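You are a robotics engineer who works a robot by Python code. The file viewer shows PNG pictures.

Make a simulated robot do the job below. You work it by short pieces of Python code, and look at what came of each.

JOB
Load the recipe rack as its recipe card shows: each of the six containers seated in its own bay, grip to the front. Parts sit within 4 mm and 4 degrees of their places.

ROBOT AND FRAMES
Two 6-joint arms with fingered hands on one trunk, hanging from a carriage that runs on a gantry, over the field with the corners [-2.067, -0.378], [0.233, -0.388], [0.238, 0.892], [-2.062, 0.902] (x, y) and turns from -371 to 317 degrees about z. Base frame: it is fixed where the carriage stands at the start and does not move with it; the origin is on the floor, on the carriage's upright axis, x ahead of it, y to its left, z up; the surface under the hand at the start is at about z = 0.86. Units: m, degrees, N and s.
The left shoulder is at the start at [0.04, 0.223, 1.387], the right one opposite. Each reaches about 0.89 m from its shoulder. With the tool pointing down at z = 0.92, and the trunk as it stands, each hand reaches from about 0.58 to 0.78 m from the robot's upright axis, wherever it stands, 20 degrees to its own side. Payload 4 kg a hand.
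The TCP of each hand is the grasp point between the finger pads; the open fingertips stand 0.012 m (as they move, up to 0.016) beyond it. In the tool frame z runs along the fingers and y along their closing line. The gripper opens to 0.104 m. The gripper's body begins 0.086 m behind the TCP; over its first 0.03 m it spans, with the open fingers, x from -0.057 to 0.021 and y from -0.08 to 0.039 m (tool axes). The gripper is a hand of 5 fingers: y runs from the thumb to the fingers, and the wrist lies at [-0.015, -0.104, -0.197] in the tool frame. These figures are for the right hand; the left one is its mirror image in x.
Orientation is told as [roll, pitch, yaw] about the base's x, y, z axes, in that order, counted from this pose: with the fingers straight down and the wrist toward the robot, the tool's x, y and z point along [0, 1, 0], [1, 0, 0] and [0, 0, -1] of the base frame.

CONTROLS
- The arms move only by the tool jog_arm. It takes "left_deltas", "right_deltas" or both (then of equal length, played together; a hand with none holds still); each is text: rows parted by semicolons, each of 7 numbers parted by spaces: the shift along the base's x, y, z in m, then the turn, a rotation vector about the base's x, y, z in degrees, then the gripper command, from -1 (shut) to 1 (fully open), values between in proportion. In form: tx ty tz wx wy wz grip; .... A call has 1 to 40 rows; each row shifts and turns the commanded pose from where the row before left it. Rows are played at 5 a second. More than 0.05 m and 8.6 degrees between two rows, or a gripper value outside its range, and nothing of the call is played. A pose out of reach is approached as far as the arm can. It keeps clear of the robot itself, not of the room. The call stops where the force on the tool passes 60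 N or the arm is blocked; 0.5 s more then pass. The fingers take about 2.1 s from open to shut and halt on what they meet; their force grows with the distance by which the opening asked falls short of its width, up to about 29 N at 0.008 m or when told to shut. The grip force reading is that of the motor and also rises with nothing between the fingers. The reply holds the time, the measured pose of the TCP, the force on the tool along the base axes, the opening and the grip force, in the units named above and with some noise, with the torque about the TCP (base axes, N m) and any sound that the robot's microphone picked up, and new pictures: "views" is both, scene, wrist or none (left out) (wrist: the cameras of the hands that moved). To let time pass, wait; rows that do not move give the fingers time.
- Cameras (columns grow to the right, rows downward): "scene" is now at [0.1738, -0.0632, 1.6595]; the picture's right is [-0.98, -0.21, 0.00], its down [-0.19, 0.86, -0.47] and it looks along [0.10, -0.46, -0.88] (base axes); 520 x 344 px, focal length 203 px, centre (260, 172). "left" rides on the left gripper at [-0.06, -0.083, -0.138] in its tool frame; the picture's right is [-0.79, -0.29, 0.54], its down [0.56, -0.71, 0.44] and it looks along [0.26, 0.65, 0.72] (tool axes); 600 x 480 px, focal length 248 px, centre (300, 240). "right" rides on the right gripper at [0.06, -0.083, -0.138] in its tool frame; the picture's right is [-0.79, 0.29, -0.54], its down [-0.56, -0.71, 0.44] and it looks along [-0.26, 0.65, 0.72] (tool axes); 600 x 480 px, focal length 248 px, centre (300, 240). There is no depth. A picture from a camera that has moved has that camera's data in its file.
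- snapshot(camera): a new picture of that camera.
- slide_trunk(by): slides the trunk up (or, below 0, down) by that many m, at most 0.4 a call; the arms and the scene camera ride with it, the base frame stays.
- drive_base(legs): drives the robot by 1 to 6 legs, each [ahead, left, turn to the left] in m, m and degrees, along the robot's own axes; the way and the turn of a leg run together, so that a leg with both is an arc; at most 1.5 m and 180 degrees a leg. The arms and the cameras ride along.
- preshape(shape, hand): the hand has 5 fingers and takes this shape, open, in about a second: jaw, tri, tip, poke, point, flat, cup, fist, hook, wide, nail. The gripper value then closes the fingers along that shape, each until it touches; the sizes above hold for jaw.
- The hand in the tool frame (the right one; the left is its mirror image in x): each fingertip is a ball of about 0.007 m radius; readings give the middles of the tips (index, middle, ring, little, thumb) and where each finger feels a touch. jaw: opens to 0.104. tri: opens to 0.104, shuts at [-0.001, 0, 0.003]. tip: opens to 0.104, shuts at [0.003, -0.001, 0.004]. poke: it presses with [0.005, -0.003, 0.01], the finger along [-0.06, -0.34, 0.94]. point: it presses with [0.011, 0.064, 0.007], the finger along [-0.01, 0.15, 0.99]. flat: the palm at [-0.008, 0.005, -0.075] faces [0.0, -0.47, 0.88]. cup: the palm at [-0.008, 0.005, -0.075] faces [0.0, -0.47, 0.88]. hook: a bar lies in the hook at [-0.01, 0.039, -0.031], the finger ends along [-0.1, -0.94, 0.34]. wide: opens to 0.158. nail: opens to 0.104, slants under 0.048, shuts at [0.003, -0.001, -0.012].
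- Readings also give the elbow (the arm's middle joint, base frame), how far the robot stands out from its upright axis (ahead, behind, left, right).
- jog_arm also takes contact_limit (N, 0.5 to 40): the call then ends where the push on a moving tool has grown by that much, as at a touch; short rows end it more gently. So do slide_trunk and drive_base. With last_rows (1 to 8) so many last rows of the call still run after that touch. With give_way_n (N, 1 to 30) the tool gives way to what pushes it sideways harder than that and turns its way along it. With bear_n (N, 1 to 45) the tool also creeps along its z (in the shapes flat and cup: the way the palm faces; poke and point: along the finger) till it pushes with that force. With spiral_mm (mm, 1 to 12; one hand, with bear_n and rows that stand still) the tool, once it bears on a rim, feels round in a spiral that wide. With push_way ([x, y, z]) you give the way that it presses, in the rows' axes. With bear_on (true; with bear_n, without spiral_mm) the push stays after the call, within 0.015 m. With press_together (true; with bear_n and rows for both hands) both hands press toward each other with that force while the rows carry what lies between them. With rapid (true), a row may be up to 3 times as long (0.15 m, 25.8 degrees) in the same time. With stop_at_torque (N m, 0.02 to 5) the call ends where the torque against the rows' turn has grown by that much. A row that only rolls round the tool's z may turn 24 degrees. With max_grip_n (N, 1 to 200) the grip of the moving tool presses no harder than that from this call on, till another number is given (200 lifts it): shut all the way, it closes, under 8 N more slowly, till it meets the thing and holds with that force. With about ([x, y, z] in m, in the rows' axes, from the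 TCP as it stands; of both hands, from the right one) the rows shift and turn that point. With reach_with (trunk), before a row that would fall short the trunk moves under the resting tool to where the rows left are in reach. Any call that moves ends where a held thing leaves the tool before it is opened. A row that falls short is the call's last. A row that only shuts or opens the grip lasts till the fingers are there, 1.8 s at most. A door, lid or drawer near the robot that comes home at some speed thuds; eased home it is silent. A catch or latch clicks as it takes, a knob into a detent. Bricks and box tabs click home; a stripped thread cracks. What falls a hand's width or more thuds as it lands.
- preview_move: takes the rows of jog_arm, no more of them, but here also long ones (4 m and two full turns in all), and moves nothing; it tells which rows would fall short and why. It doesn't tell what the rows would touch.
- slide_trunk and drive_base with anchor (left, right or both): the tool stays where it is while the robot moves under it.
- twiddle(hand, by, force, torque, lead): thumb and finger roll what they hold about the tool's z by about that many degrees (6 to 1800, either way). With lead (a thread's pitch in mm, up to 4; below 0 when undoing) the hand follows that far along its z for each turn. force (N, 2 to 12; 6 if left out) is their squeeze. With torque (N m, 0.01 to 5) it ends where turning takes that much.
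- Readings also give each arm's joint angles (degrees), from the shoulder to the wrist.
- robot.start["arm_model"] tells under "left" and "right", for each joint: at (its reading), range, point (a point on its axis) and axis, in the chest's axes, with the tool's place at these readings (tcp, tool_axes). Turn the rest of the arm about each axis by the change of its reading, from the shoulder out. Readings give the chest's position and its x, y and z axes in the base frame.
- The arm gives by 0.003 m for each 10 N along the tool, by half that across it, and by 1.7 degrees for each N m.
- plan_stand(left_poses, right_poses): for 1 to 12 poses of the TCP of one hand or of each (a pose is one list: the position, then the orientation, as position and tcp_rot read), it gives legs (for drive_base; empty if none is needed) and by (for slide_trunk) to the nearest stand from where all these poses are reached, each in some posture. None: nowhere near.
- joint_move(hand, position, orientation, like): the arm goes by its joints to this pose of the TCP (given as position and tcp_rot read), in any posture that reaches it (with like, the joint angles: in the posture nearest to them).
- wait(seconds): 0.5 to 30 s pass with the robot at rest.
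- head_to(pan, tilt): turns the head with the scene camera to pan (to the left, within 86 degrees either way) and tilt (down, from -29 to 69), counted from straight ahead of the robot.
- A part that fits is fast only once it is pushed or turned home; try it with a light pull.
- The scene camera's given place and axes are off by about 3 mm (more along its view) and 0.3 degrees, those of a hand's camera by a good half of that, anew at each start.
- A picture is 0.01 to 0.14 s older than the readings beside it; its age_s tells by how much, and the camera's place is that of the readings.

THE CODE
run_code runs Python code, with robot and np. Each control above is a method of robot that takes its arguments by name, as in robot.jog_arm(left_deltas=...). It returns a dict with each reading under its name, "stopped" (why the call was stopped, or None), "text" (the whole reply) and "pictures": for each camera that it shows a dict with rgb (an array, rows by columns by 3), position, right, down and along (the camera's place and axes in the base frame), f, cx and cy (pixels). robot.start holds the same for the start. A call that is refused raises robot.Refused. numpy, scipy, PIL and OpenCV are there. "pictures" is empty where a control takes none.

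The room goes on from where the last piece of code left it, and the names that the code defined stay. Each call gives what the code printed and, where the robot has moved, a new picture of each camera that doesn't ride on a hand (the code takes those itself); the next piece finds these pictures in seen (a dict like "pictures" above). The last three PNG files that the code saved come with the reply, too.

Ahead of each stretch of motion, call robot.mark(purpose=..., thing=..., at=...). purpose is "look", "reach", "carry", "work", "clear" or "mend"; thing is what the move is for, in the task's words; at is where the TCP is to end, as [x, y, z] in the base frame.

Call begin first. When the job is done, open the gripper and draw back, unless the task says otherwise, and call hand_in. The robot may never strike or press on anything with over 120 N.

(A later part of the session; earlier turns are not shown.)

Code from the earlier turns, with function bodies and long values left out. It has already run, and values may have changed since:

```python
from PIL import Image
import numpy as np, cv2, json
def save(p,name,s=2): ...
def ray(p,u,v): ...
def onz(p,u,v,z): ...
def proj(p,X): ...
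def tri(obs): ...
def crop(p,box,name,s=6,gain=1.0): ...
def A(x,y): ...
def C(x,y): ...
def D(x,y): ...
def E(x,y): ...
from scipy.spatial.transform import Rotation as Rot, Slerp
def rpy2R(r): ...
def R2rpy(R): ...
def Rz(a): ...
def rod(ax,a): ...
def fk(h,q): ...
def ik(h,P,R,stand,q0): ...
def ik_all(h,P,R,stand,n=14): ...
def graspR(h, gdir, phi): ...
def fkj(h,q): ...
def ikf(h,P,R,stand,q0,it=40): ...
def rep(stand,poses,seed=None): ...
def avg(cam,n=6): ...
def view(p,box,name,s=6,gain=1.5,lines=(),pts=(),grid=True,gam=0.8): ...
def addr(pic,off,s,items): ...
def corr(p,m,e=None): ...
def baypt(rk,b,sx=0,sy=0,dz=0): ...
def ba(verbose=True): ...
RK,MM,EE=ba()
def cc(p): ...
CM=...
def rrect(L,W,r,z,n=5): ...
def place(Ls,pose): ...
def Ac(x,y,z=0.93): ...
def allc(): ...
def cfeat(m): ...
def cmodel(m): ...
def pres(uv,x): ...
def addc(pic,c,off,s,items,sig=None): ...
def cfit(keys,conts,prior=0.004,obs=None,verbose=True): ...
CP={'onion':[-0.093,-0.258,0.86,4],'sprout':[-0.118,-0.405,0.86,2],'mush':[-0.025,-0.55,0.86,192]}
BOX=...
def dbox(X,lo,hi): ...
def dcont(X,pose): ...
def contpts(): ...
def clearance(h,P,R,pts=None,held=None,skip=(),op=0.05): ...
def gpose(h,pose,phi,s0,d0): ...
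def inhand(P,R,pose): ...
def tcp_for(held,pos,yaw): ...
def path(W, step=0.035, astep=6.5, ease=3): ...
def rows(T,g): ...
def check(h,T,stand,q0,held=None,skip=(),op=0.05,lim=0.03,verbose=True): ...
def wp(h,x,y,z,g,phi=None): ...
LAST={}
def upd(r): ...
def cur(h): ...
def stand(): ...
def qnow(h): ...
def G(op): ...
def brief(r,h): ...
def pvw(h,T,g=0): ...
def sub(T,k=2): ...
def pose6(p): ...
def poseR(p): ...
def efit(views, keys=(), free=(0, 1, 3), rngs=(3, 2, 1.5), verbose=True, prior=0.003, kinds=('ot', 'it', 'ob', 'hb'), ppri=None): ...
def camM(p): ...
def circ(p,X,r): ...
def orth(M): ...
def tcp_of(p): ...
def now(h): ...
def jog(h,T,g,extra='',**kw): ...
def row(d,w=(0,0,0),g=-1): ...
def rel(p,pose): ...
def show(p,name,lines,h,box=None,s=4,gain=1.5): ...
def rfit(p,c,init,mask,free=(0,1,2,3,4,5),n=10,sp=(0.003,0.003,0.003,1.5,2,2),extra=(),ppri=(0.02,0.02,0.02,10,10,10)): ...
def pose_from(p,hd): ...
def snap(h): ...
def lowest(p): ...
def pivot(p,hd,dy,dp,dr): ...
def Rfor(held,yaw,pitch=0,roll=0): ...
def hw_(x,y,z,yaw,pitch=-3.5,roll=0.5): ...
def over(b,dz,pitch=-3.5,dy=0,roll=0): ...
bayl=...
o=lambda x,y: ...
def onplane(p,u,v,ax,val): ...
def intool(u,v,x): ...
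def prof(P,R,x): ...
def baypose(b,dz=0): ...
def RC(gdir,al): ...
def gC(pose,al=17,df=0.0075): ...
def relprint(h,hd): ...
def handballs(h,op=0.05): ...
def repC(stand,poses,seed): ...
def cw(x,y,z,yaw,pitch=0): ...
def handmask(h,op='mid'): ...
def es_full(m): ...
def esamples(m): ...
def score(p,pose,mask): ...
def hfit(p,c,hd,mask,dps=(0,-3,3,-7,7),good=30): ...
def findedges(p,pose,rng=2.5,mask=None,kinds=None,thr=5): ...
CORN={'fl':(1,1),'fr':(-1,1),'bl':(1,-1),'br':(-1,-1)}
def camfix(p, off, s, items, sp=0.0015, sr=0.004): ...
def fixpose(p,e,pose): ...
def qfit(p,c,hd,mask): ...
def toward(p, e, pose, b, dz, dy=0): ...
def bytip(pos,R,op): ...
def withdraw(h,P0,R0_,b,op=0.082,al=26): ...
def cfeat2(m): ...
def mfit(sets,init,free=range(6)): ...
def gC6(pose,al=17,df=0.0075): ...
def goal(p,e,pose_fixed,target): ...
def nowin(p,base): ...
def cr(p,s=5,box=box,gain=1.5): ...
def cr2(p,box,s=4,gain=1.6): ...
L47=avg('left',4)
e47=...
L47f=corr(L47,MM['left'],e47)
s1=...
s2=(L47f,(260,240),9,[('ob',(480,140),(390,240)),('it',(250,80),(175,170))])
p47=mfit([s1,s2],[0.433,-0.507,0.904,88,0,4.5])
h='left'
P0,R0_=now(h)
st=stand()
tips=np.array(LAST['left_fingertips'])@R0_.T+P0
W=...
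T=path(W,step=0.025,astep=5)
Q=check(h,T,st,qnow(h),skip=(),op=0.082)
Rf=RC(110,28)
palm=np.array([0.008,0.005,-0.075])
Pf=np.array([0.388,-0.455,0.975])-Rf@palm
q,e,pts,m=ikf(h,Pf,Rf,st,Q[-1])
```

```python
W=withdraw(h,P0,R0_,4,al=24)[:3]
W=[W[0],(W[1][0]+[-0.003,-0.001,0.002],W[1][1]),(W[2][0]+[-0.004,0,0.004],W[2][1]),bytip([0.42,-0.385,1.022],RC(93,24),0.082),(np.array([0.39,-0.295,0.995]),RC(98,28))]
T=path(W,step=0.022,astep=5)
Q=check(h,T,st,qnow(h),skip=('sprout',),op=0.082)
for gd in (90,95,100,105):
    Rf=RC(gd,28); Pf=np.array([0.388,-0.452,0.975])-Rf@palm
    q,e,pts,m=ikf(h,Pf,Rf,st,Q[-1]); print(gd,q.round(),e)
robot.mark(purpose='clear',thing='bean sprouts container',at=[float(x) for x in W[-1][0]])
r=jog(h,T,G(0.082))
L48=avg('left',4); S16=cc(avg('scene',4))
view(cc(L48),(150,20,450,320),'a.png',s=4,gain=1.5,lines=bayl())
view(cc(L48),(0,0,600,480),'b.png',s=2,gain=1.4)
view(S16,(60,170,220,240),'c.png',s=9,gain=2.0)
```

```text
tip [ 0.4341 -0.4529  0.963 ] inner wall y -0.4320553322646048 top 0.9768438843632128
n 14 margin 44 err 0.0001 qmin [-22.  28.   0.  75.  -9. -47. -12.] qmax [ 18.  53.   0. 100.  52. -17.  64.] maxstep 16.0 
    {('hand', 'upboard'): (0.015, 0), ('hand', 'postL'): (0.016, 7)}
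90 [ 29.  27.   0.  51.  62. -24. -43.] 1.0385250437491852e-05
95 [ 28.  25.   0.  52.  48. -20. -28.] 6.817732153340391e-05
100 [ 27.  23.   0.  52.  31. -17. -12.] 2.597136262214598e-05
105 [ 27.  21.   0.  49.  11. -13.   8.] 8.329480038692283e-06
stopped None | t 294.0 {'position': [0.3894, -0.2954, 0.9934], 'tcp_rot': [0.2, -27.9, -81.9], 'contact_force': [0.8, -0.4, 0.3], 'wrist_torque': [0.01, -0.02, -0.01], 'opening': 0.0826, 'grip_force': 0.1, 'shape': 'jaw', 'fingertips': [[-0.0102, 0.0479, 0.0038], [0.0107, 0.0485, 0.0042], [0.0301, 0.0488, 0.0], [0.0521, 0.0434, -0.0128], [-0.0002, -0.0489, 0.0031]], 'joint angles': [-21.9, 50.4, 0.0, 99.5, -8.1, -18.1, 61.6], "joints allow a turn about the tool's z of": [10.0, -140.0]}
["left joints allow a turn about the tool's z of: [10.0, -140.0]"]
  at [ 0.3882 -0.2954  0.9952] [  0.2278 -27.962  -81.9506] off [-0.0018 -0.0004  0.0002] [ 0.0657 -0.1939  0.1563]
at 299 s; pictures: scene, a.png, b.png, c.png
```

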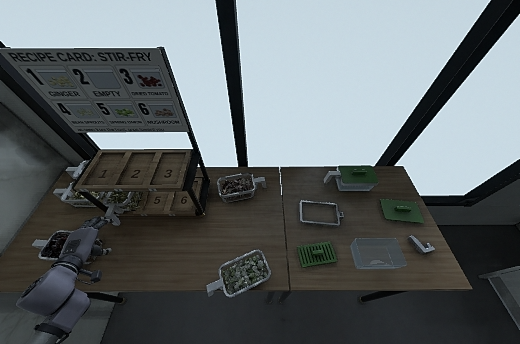

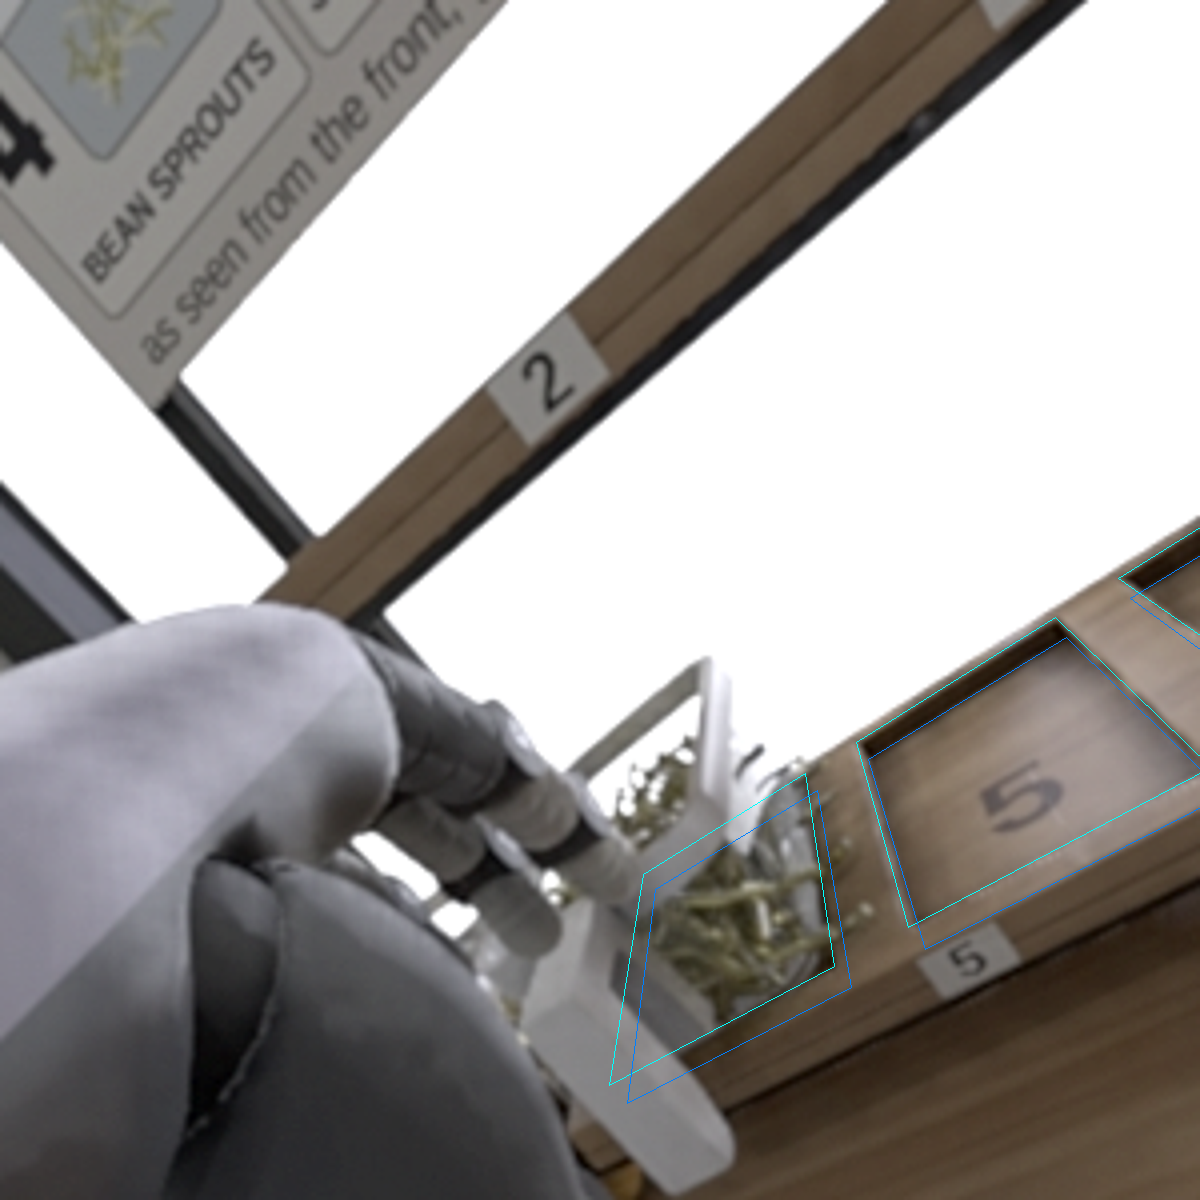

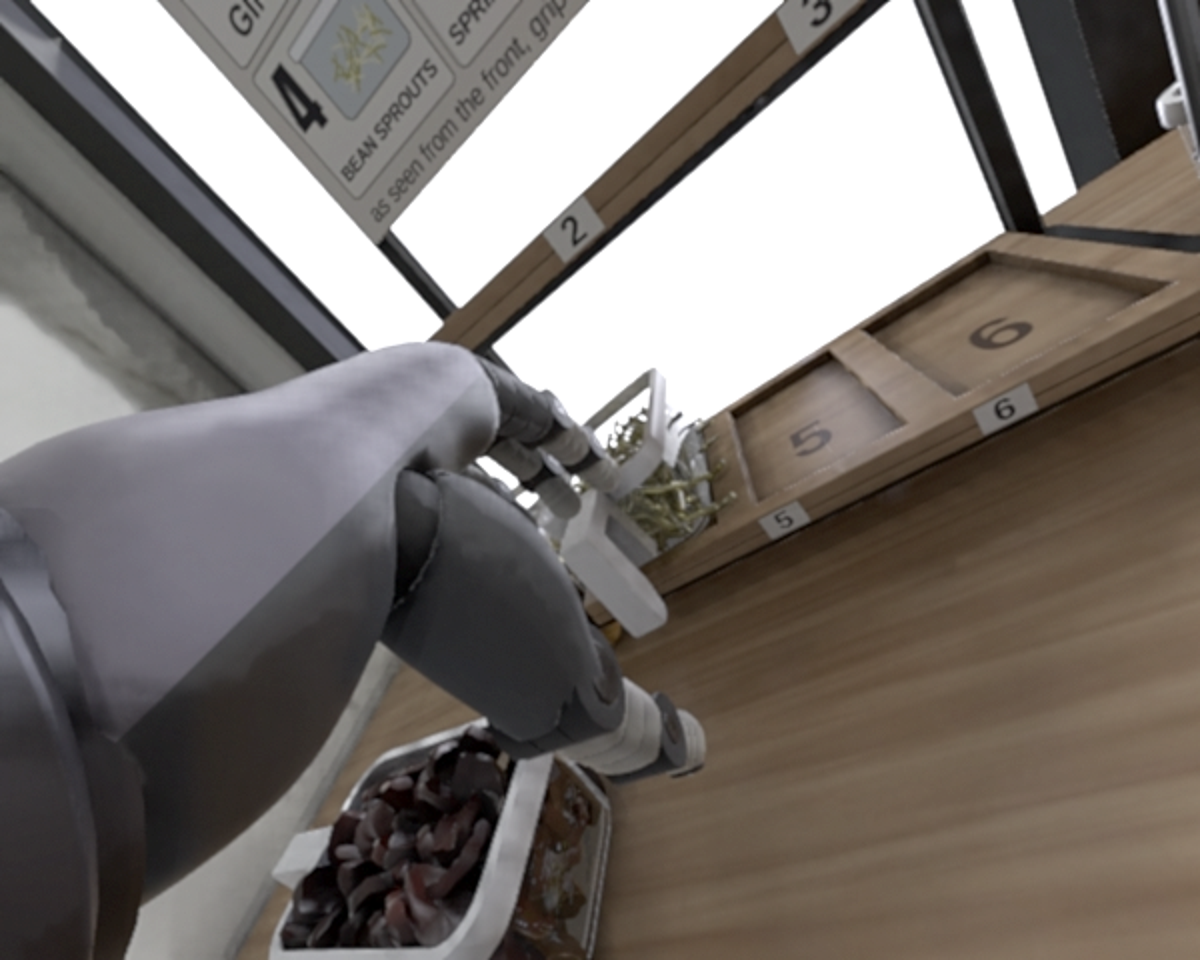

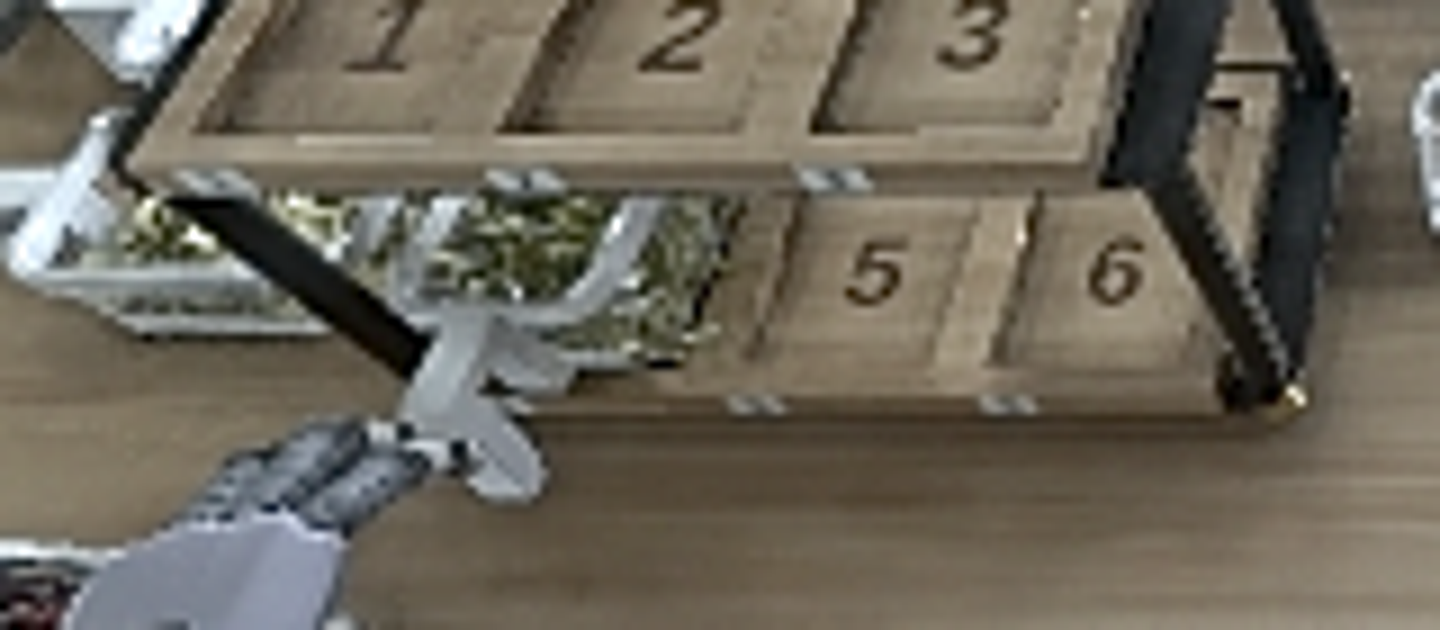

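```python
robot.mark(purpose='mend',thing='bean sprouts container, press it home in bay 4',at=[0.39,-0.484,0.906])
r=upd(robot.preshape(shape='flat',hand='left')); brief(r,'left')
P0,R0_=now('left'); tips=np.array(LAST['left_fingertips'])@R0_.T+P0; print(tips, P0+R0_@palm)
L49=avg('left',4); S17=cc(avg('scene',3))
view(cc(L49),(0,0,600,480),'a.png',s=2,gain=1.4)
view(cc(L49),(240,160,400,330),'b.png',s=8,gain=1.5,lines=bayl())
view(S17,(20,170,220,344),'c.png',s=6,gain=2.0)
```

```text
stopped None | t 300.8 {'position': [0.3896, -0.2956, 0.9937], 'tcp_rot': [0.2, -27.9, -81.9], 'contact_force': [0.3, 0.1, 1.3], 'wrist_torque': [0.0, -0.01, 0.0], 'opening': 0.0959, 'grip_force': 0.0, 'shape': 'flat', 'fingertips': [[-0.0148, 0.0933, -0.0211], [0.0094, 0.1034, -0.0169], [0.0351, 0.093, -0.0194], [0.059, 0.0725, -0.0326], [-0.0486, 0.0515, -0.0451]], 'joint angles': [-21.9, 50.4, 0.0, 99.5, -7.8, -18.1, 61.5]}
[[ 0.3837 -0.3695  1.0576]
 [ 0.4092 -0.3768  1.0588]
 [ 0.4332 -0.3629  1.0562]
 [ 0.4534 -0.3355  1.0583]
 [ 0.3434 -0.3266  1.0591]] [ 0.3916 -0.264   1.0639]
at 306 s; pictures: scene, a.png, b.png, c.png
```

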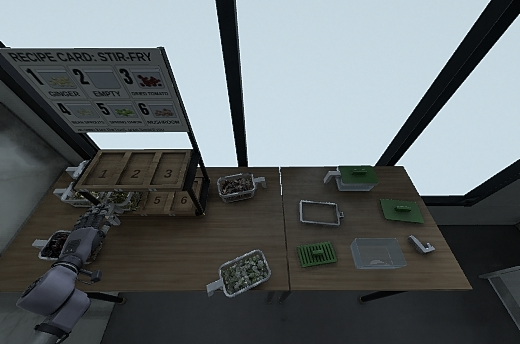

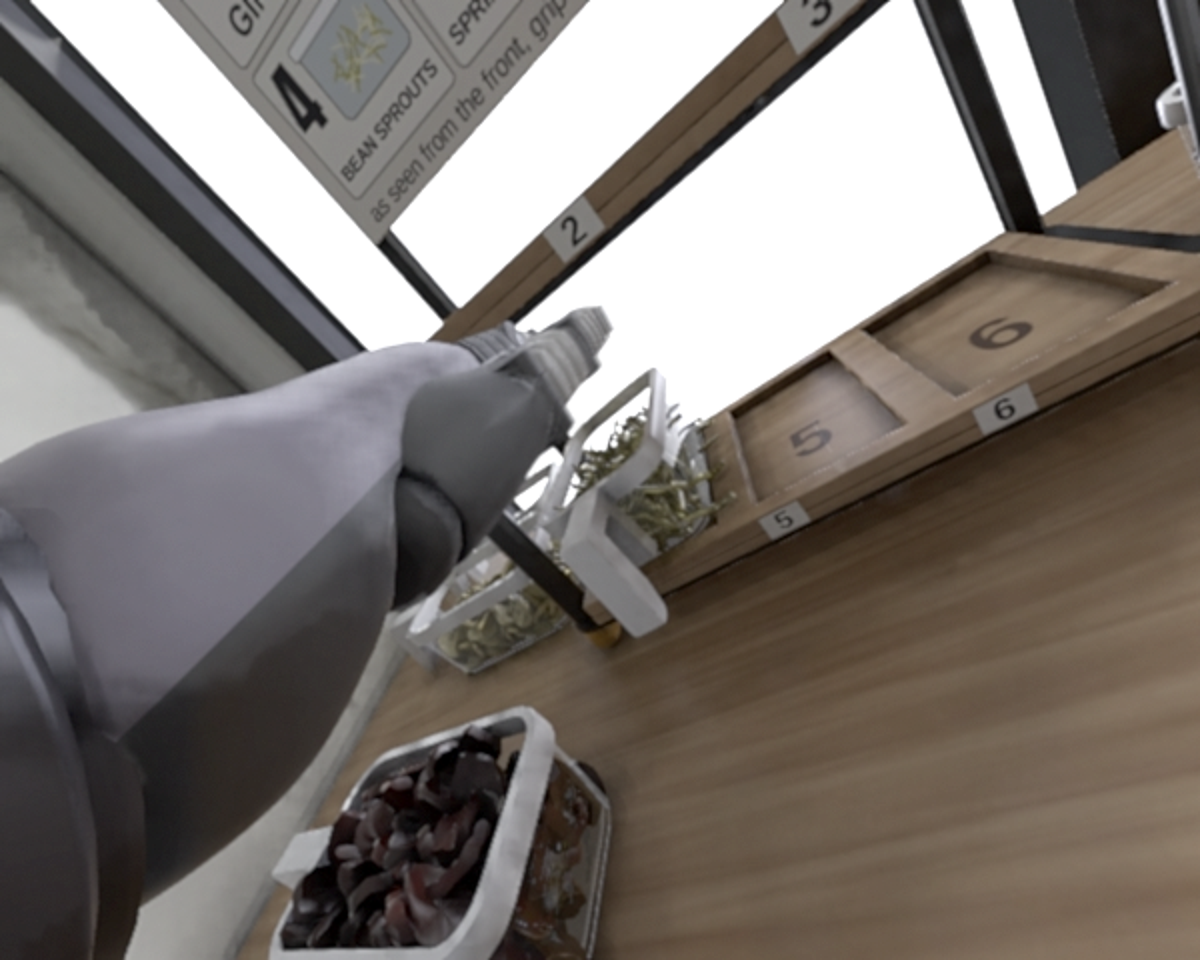

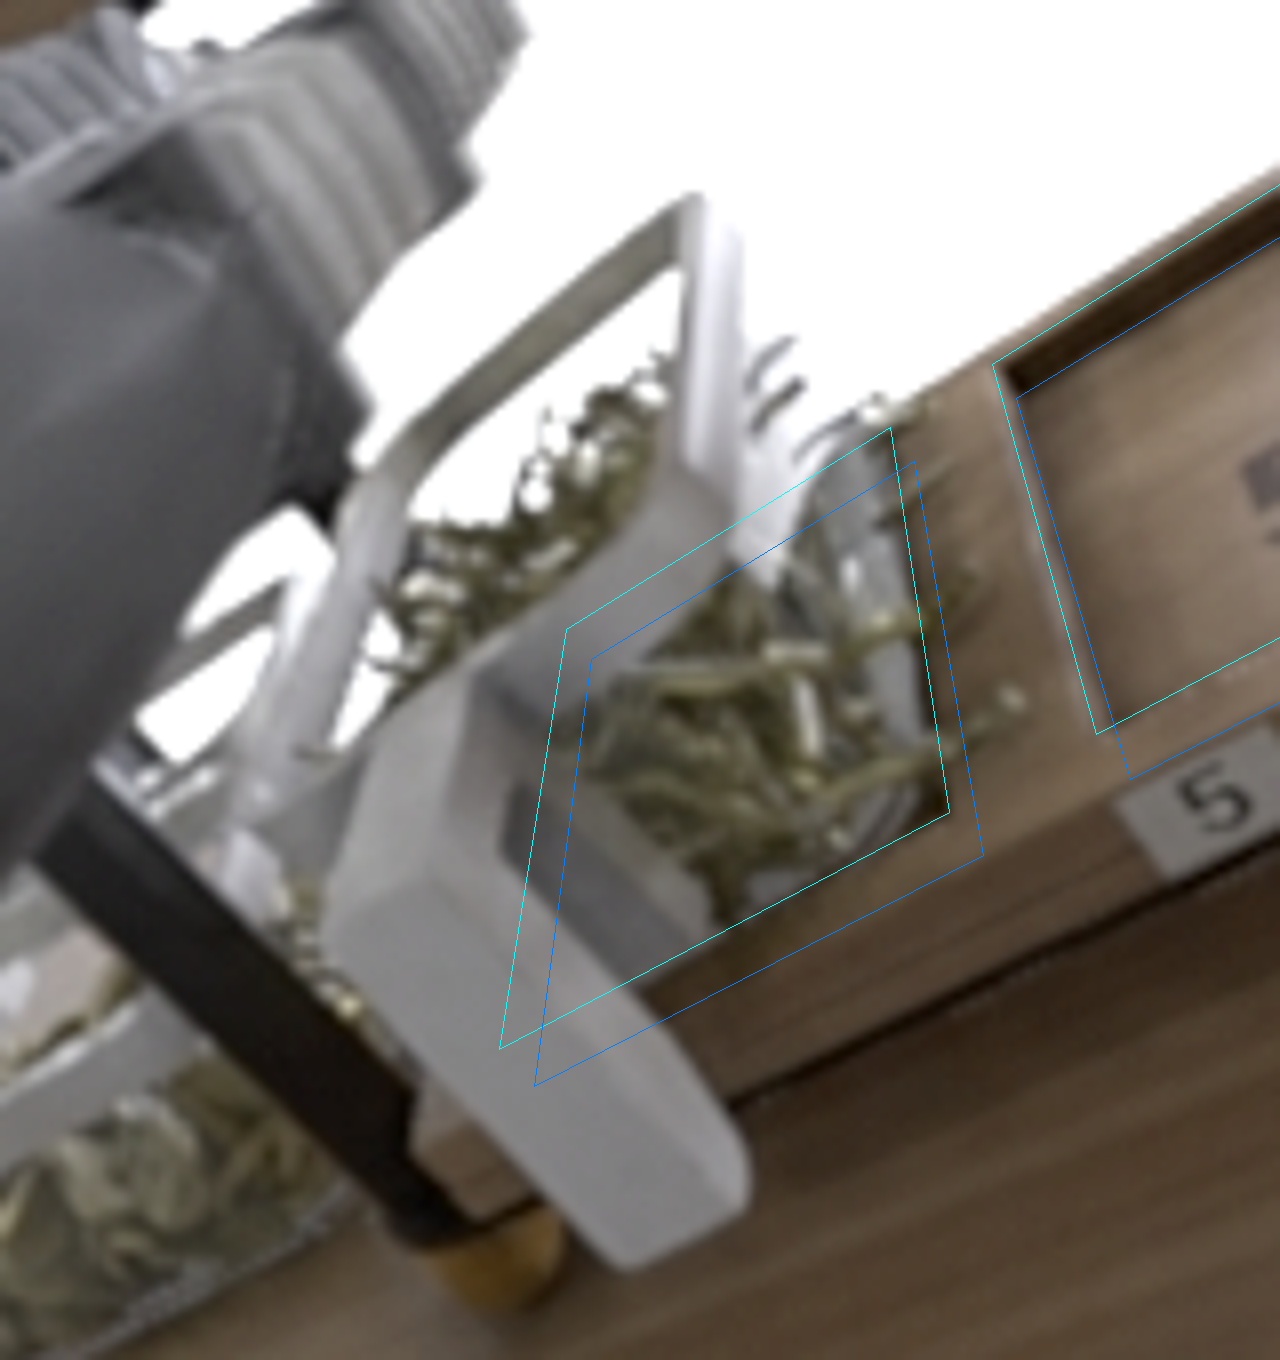

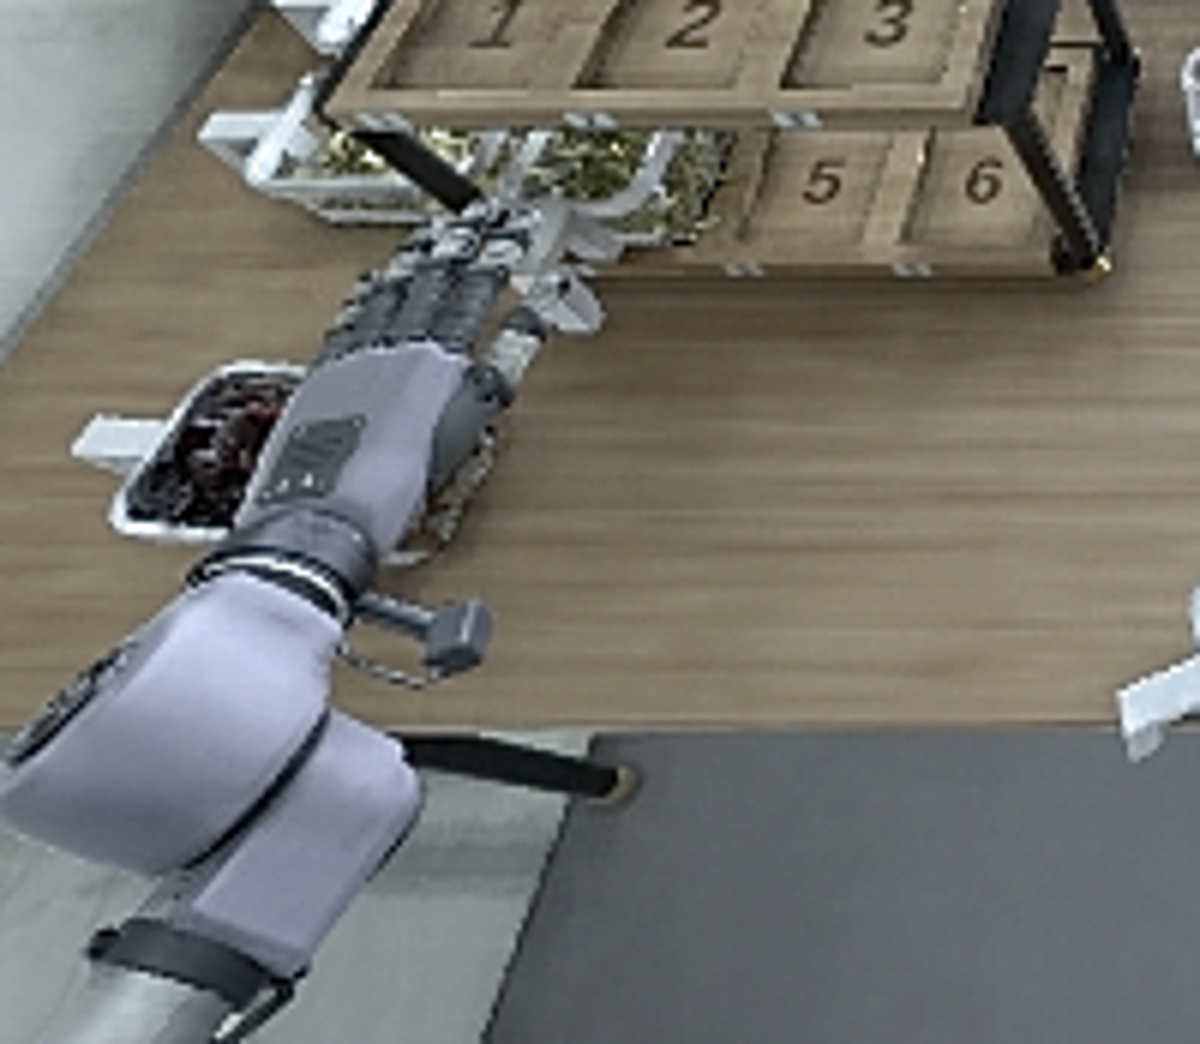

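```python
HMF=np.zeros((480,600),np.uint8); cv2.fillPoly(HMF,[np.array([(0,225),(100,198),(210,165),(255,155),(305,148),(312,168),(290,212),(283,228),(255,252),(222,298),(198,310),(190,330),(140,400),(75,455),(68,480),(0,480)],np.int32)],1)
view(cc(L49),(330,110,600,290),'a.png',s=5,gain=1.6,lines=bayl())
p49=rfit(cc(L49),'sprout',[0.433,-0.508,0.904,88,0,4.5],HMF,n=6,sp=(0.002,0.002,0.001,1,1,1))
view(cc(L49),(260,170,380,330),'b.png',s=8,gain=1.5,lines=place(cmodel(CM),p49))
def Rflat(gd,al=30,roll=4):
    R=RC(gd,al); fwd=-np.array([np.cos(np.radians(gd)),np.sin(np.radians(gd)),0]); return Rot.from_rotvec(fwd*np.radians(roll)).as_matrix()@R
for roll in (4,-4): print(roll,Rflat(100,30,roll)[:,0])
```

```text
fit sprout [ 0.4319 -0.5058  0.9033 88.7721  0.7595  4.9678] score 54
4 [0.9824 0.1732 0.0698]
-4 [ 0.9824  0.1732 -0.0698]
at 306 s; pictures: a.png, b.png
```

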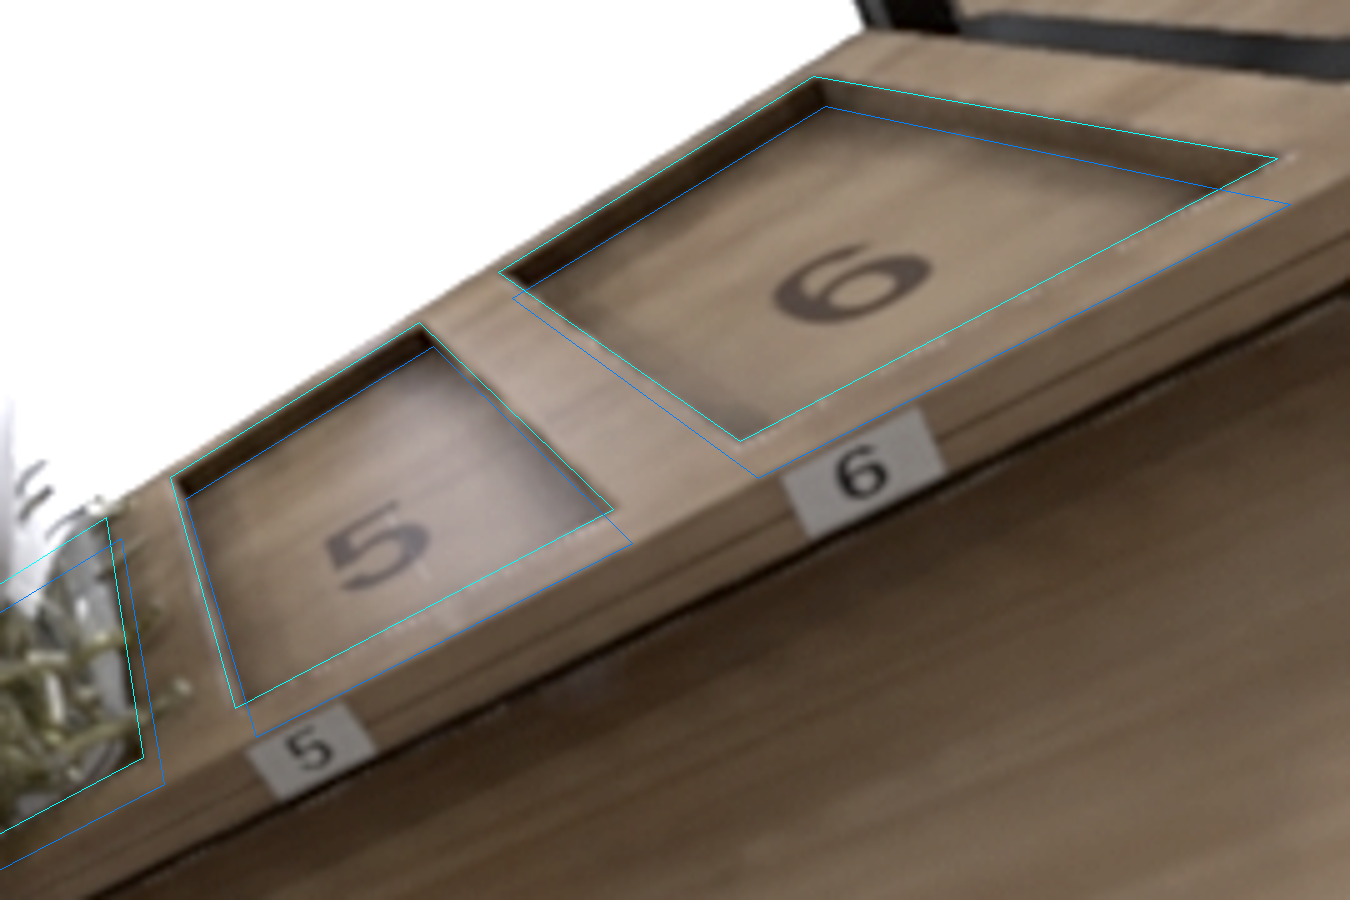

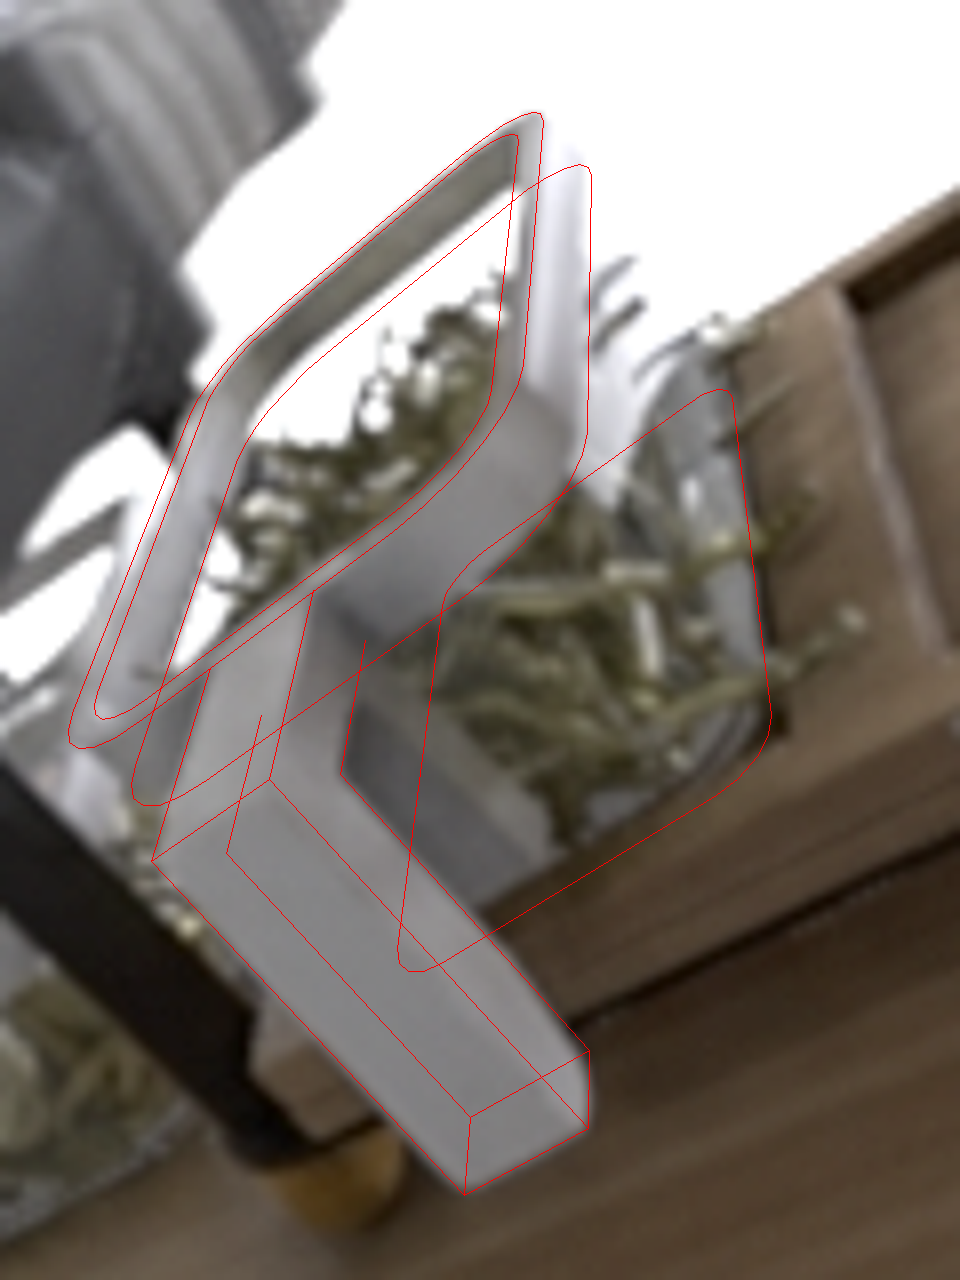

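```python
P0,R0_=now('left')
Rf=Rflat(100,29,3); Pf=np.array([0.384,-0.45,0.9815+0.013+0.007])-Rf@palm; print(Pf)
W=[(P0,R0_),(np.array([0.388,-0.335,0.962]),Rflat(99,28.5,1)),(np.array([Pf[0],-0.43,Pf[2]+0.012]),Rf),(Pf,Rf)]
T=path(W,step=0.024,astep=5)
Q=check(h,T,st,qnow(h),skip=list(CP)+list(BOX)); print(Q.round())
ft=np.array(LAST['left_fingertips'])
print(np.array([ (ft@R.T+P)[1] for P,R in T]))
r=jog(h,T,1,contact_limit=None) if False else jog(h,T,1)
L50=snap('left')
r=upd(robot.jog_arm(left_deltas='; '.join([row([0,0,0],g=1)]*12),bear_n=15)); brief(r,h)
L51=avg('left',3); print(now(h))
view(cc(L50),(200,120,520,440),'a.png',s=3,gain=1.6,lines=bayl())
view(cc(L51),(200,120,520,440),'b.png',s=4,gain=1.6,lines=bayl())
```

```text
[ 0.3852 -0.4823  0.9332]
n 12 margin 44 err 0.0001 qmin [-22.  23.   0.  58.  -9. -23.  -3.] qmax [ 24.  51.   0. 100.  20. -18.  62.] maxstep 9.0 
    {}
[[-22.  51.   0. 100.  -9. -18.  62.]
 [-21.  49.   0.  99.  -6. -19.  58.]
 [-18.  46.   0.  98.  -2. -19.  51.]
 [-14.  42.   0.  96.   3. -20.  42.]
 [ -8.  38.   0.  92.   7. -21.  32.]
 [ -3.  34.   0.  89.  10. -22.  25.]
 [  2.  32.   0.  85.  11. -23.  20.]
 [  7.  29.   0.  80.  13. -23.  15.]
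 [ 11.  27.   0.  75.  14. -23.  10.]
 [ 16.  25.   0.  69.  16. -22.   5.]
 [ 20.  24.   0.  64.  18. -20.   1.]
 [ 23.  23.   0.  60.  20. -20.  -1.]
 [ 24.  23.   0.  58.  20. -19.  -3.]]
[[ 0.4092 -0.3768  1.0587]
 [ 0.4093 -0.3804  1.0546]
 [ 0.4093 -0.3877  1.0464]
 [ 0.4093 -0.3998  1.0352]
 [ 0.4091 -0.4193  1.0252]
 [ 0.4082 -0.441   1.0203]
 [ 0.407  -0.463   1.0172]
 [ 0.4059 -0.4852  1.0144]
 [ 0.4054 -0.5074  1.011 ]
 [ 0.4054 -0.5294  1.0063]
 [ 0.4054 -0.5458  1.0025]
 [ 0.4054 -0.5568  0.9998]
 [ 0.4054 -0.5622  0.9985]]
stopped None | t 313.3 {'position': [0.3849, -0.4842, 0.9335], 'tcp_rot': [3.2, -28.9, -81.7], 'contact_force': [-0.9, 0.5, 0.0], 'wrist_torque': [0.01, 0.01, -0.02], 'opening': 0.0959, 'grip_force': 0.1, 'shape': 'flat', 'fingertips': [[-0.015, 0.0965, -0.0254], [0.01, 0.1056, -0.0187], [0.0352, 0.0973, -0.0239], [0.0587, 0.0759, -0.0363], [-0.0405, 0.0562, -0.0469]], 'joint angles': [24.9, 22.9, 0.0, 57.8, 21.8, -19.1, -4.2], "joints allow a turn about the tool's z of": [0.0, 0.0]}
["left joints allow a turn about the tool's z of: [0.0, 0.0]"]
  at [ 0.3849 -0.4824  0.9335] [  3.2914 -28.8758 -81.8197] off [-0.0003 -0.0001  0.0004] [ 0.0626  0.1309 -0.2245]
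stopped None | t 317.7 {'position': [0.3882, -0.4865, 0.9018], 'tcp_rot': [4.5, -29.2, -82.4], 'contact_force': [-8.4, 3.6, 13.3], 'mean force': [-4.58, 1.71, 7.27], 'wrist_torque': [0.13, -0.61, 0.01], 'opening': 0.0959, 'grip_force': 0.0, 'shape': 'flat', 'fingertips': [[-0.0155, 0.0959, -0.0242], [0.01, 0.1056, -0.0187], [0.0352, 0.0973, -0.0239], [0.0587, 0.0759, -0.0363], [-0.0405, 0.0562, -0.0469]], 'touch': [[-0.0094, 0.0958, -0.0228], None, None, None, None], 'joint angles': [28.1, 21.6, 0.0, 48.7, 28.4, -12.9, -14.0], "joints allow a turn about the tool's z of": [0.0, 0.0]}
["left joints allow a turn about the tool's z of: [0.0, 0.0]"]
(array([ 0.3879, -0.4856,  0.9018]), array([[ 0.9837,  0.1115,  0.1409],
       [ 0.1658, -0.8659, -0.472 ],
       [ 0.0693,  0.4876, -0.8703]]))
at 320 s; pictures: scene, a.png, b.png
```

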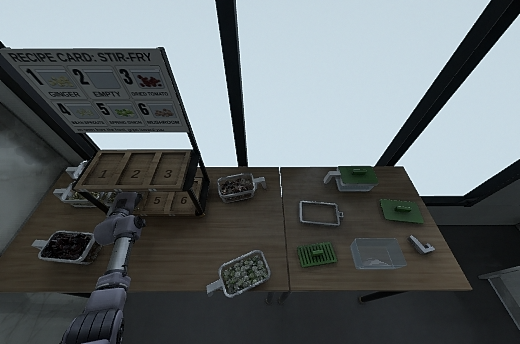

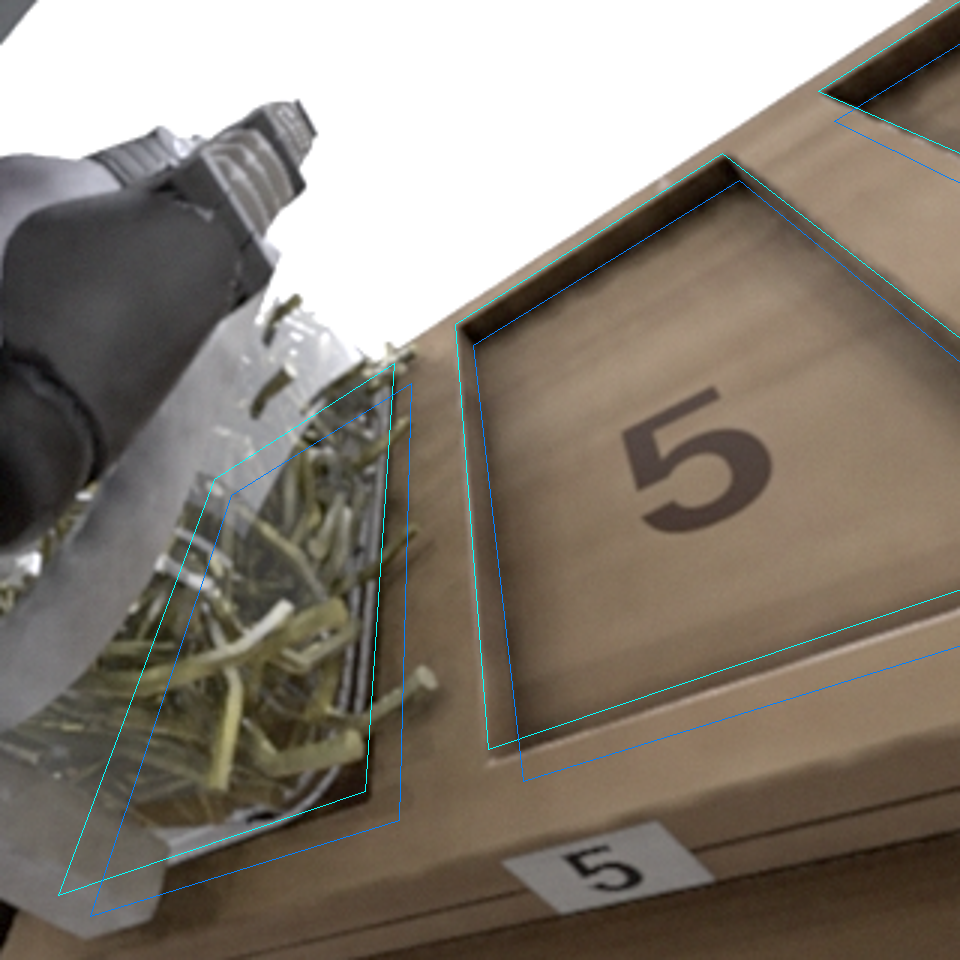

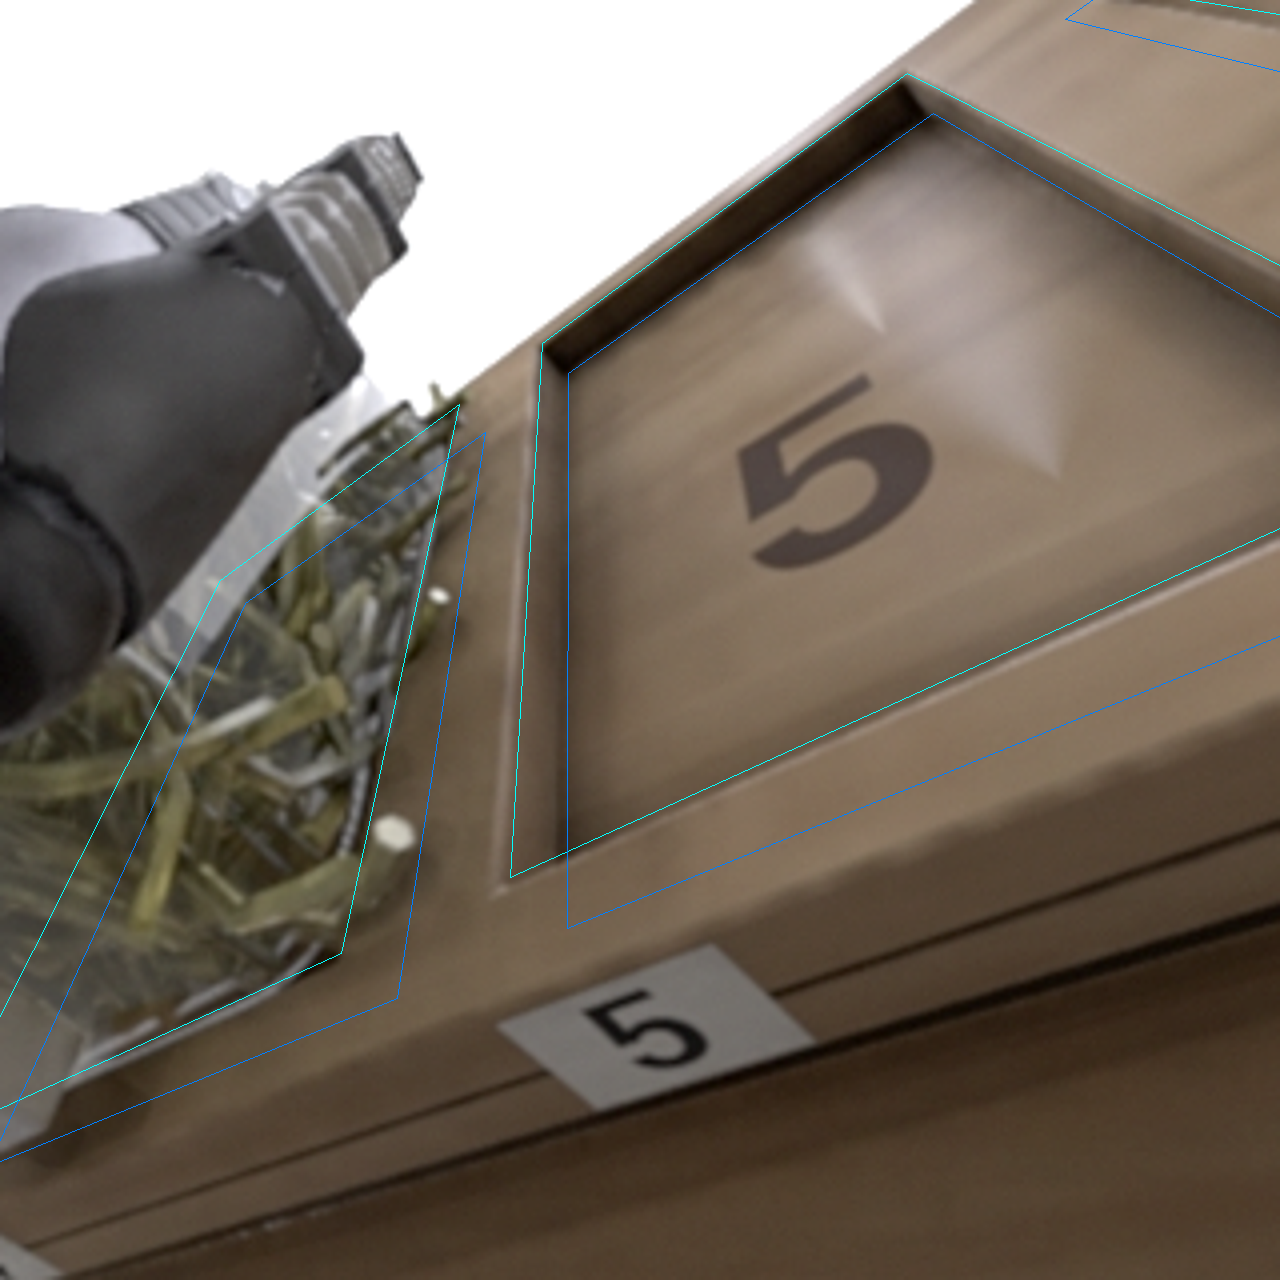

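```python
r=upd(robot.jog_arm(left_deltas='; '.join([row([-0.001,0.0003,0],g=1)]*4+[row([0,0,0],g=1)]*8),bear_n=20,push_way=[0,0,-1])); brief(r,h)
L52=avg('left',3); print(now(h))
Image.fromarray(np.concatenate([cr2(L51,(200,200,340,420),5),cr2(L52,(200,200,340,420),5)],1)).save('a.png')
view(cc(L52),(200,120,520,440),'b.png',s=4,gain=1.6,lines=bayl())
S18=cc(avg('scene',3)); view(S18,(60,170,220,250),'c.png',s=9,gain=2.0)
```

```text
stopped None | t 327.5 {'position': [0.3856, -0.4862, 0.8993], 'tcp_rot': [4.3, -29.2, -82.5], 'contact_force': [-4.8, 4.7, 18.6], 'mean force': [-4.63, 4.49, 19.84], 'wrist_torque': [0.21, -0.42, -0.13], 'opening': 0.0001, 'grip_force': 0.0, 'shape': 'flat', 'fingertips': [[-0.0156, 0.0972, -0.0265], [0.01, 0.1056, -0.0187], [0.0352, 0.0973, -0.0239], [0.0587, 0.0759, -0.0363], [-0.0405, 0.0562, -0.0469]], 'touch': [[-0.01, 0.0975, -0.0263], None, None, None, None], 'joint angles': [27.9, 21.4, 0.0, 48.7, 29.0, -12.8, -14.6], "joints allow a turn about the tool's z of": [0.0, 0.0]}
["left joints allow a turn about the tool's z of: [0.0, 0.0]"]
(array([ 0.3851, -0.4849,  0.9002]), array([[ 0.9841,  0.1134,  0.1363],
       [ 0.1653, -0.865 , -0.4738],
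       [ 0.0642,  0.4889, -0.87  ]]))
at 333 s; pictures: scene, a.png, b.png, c.png
```

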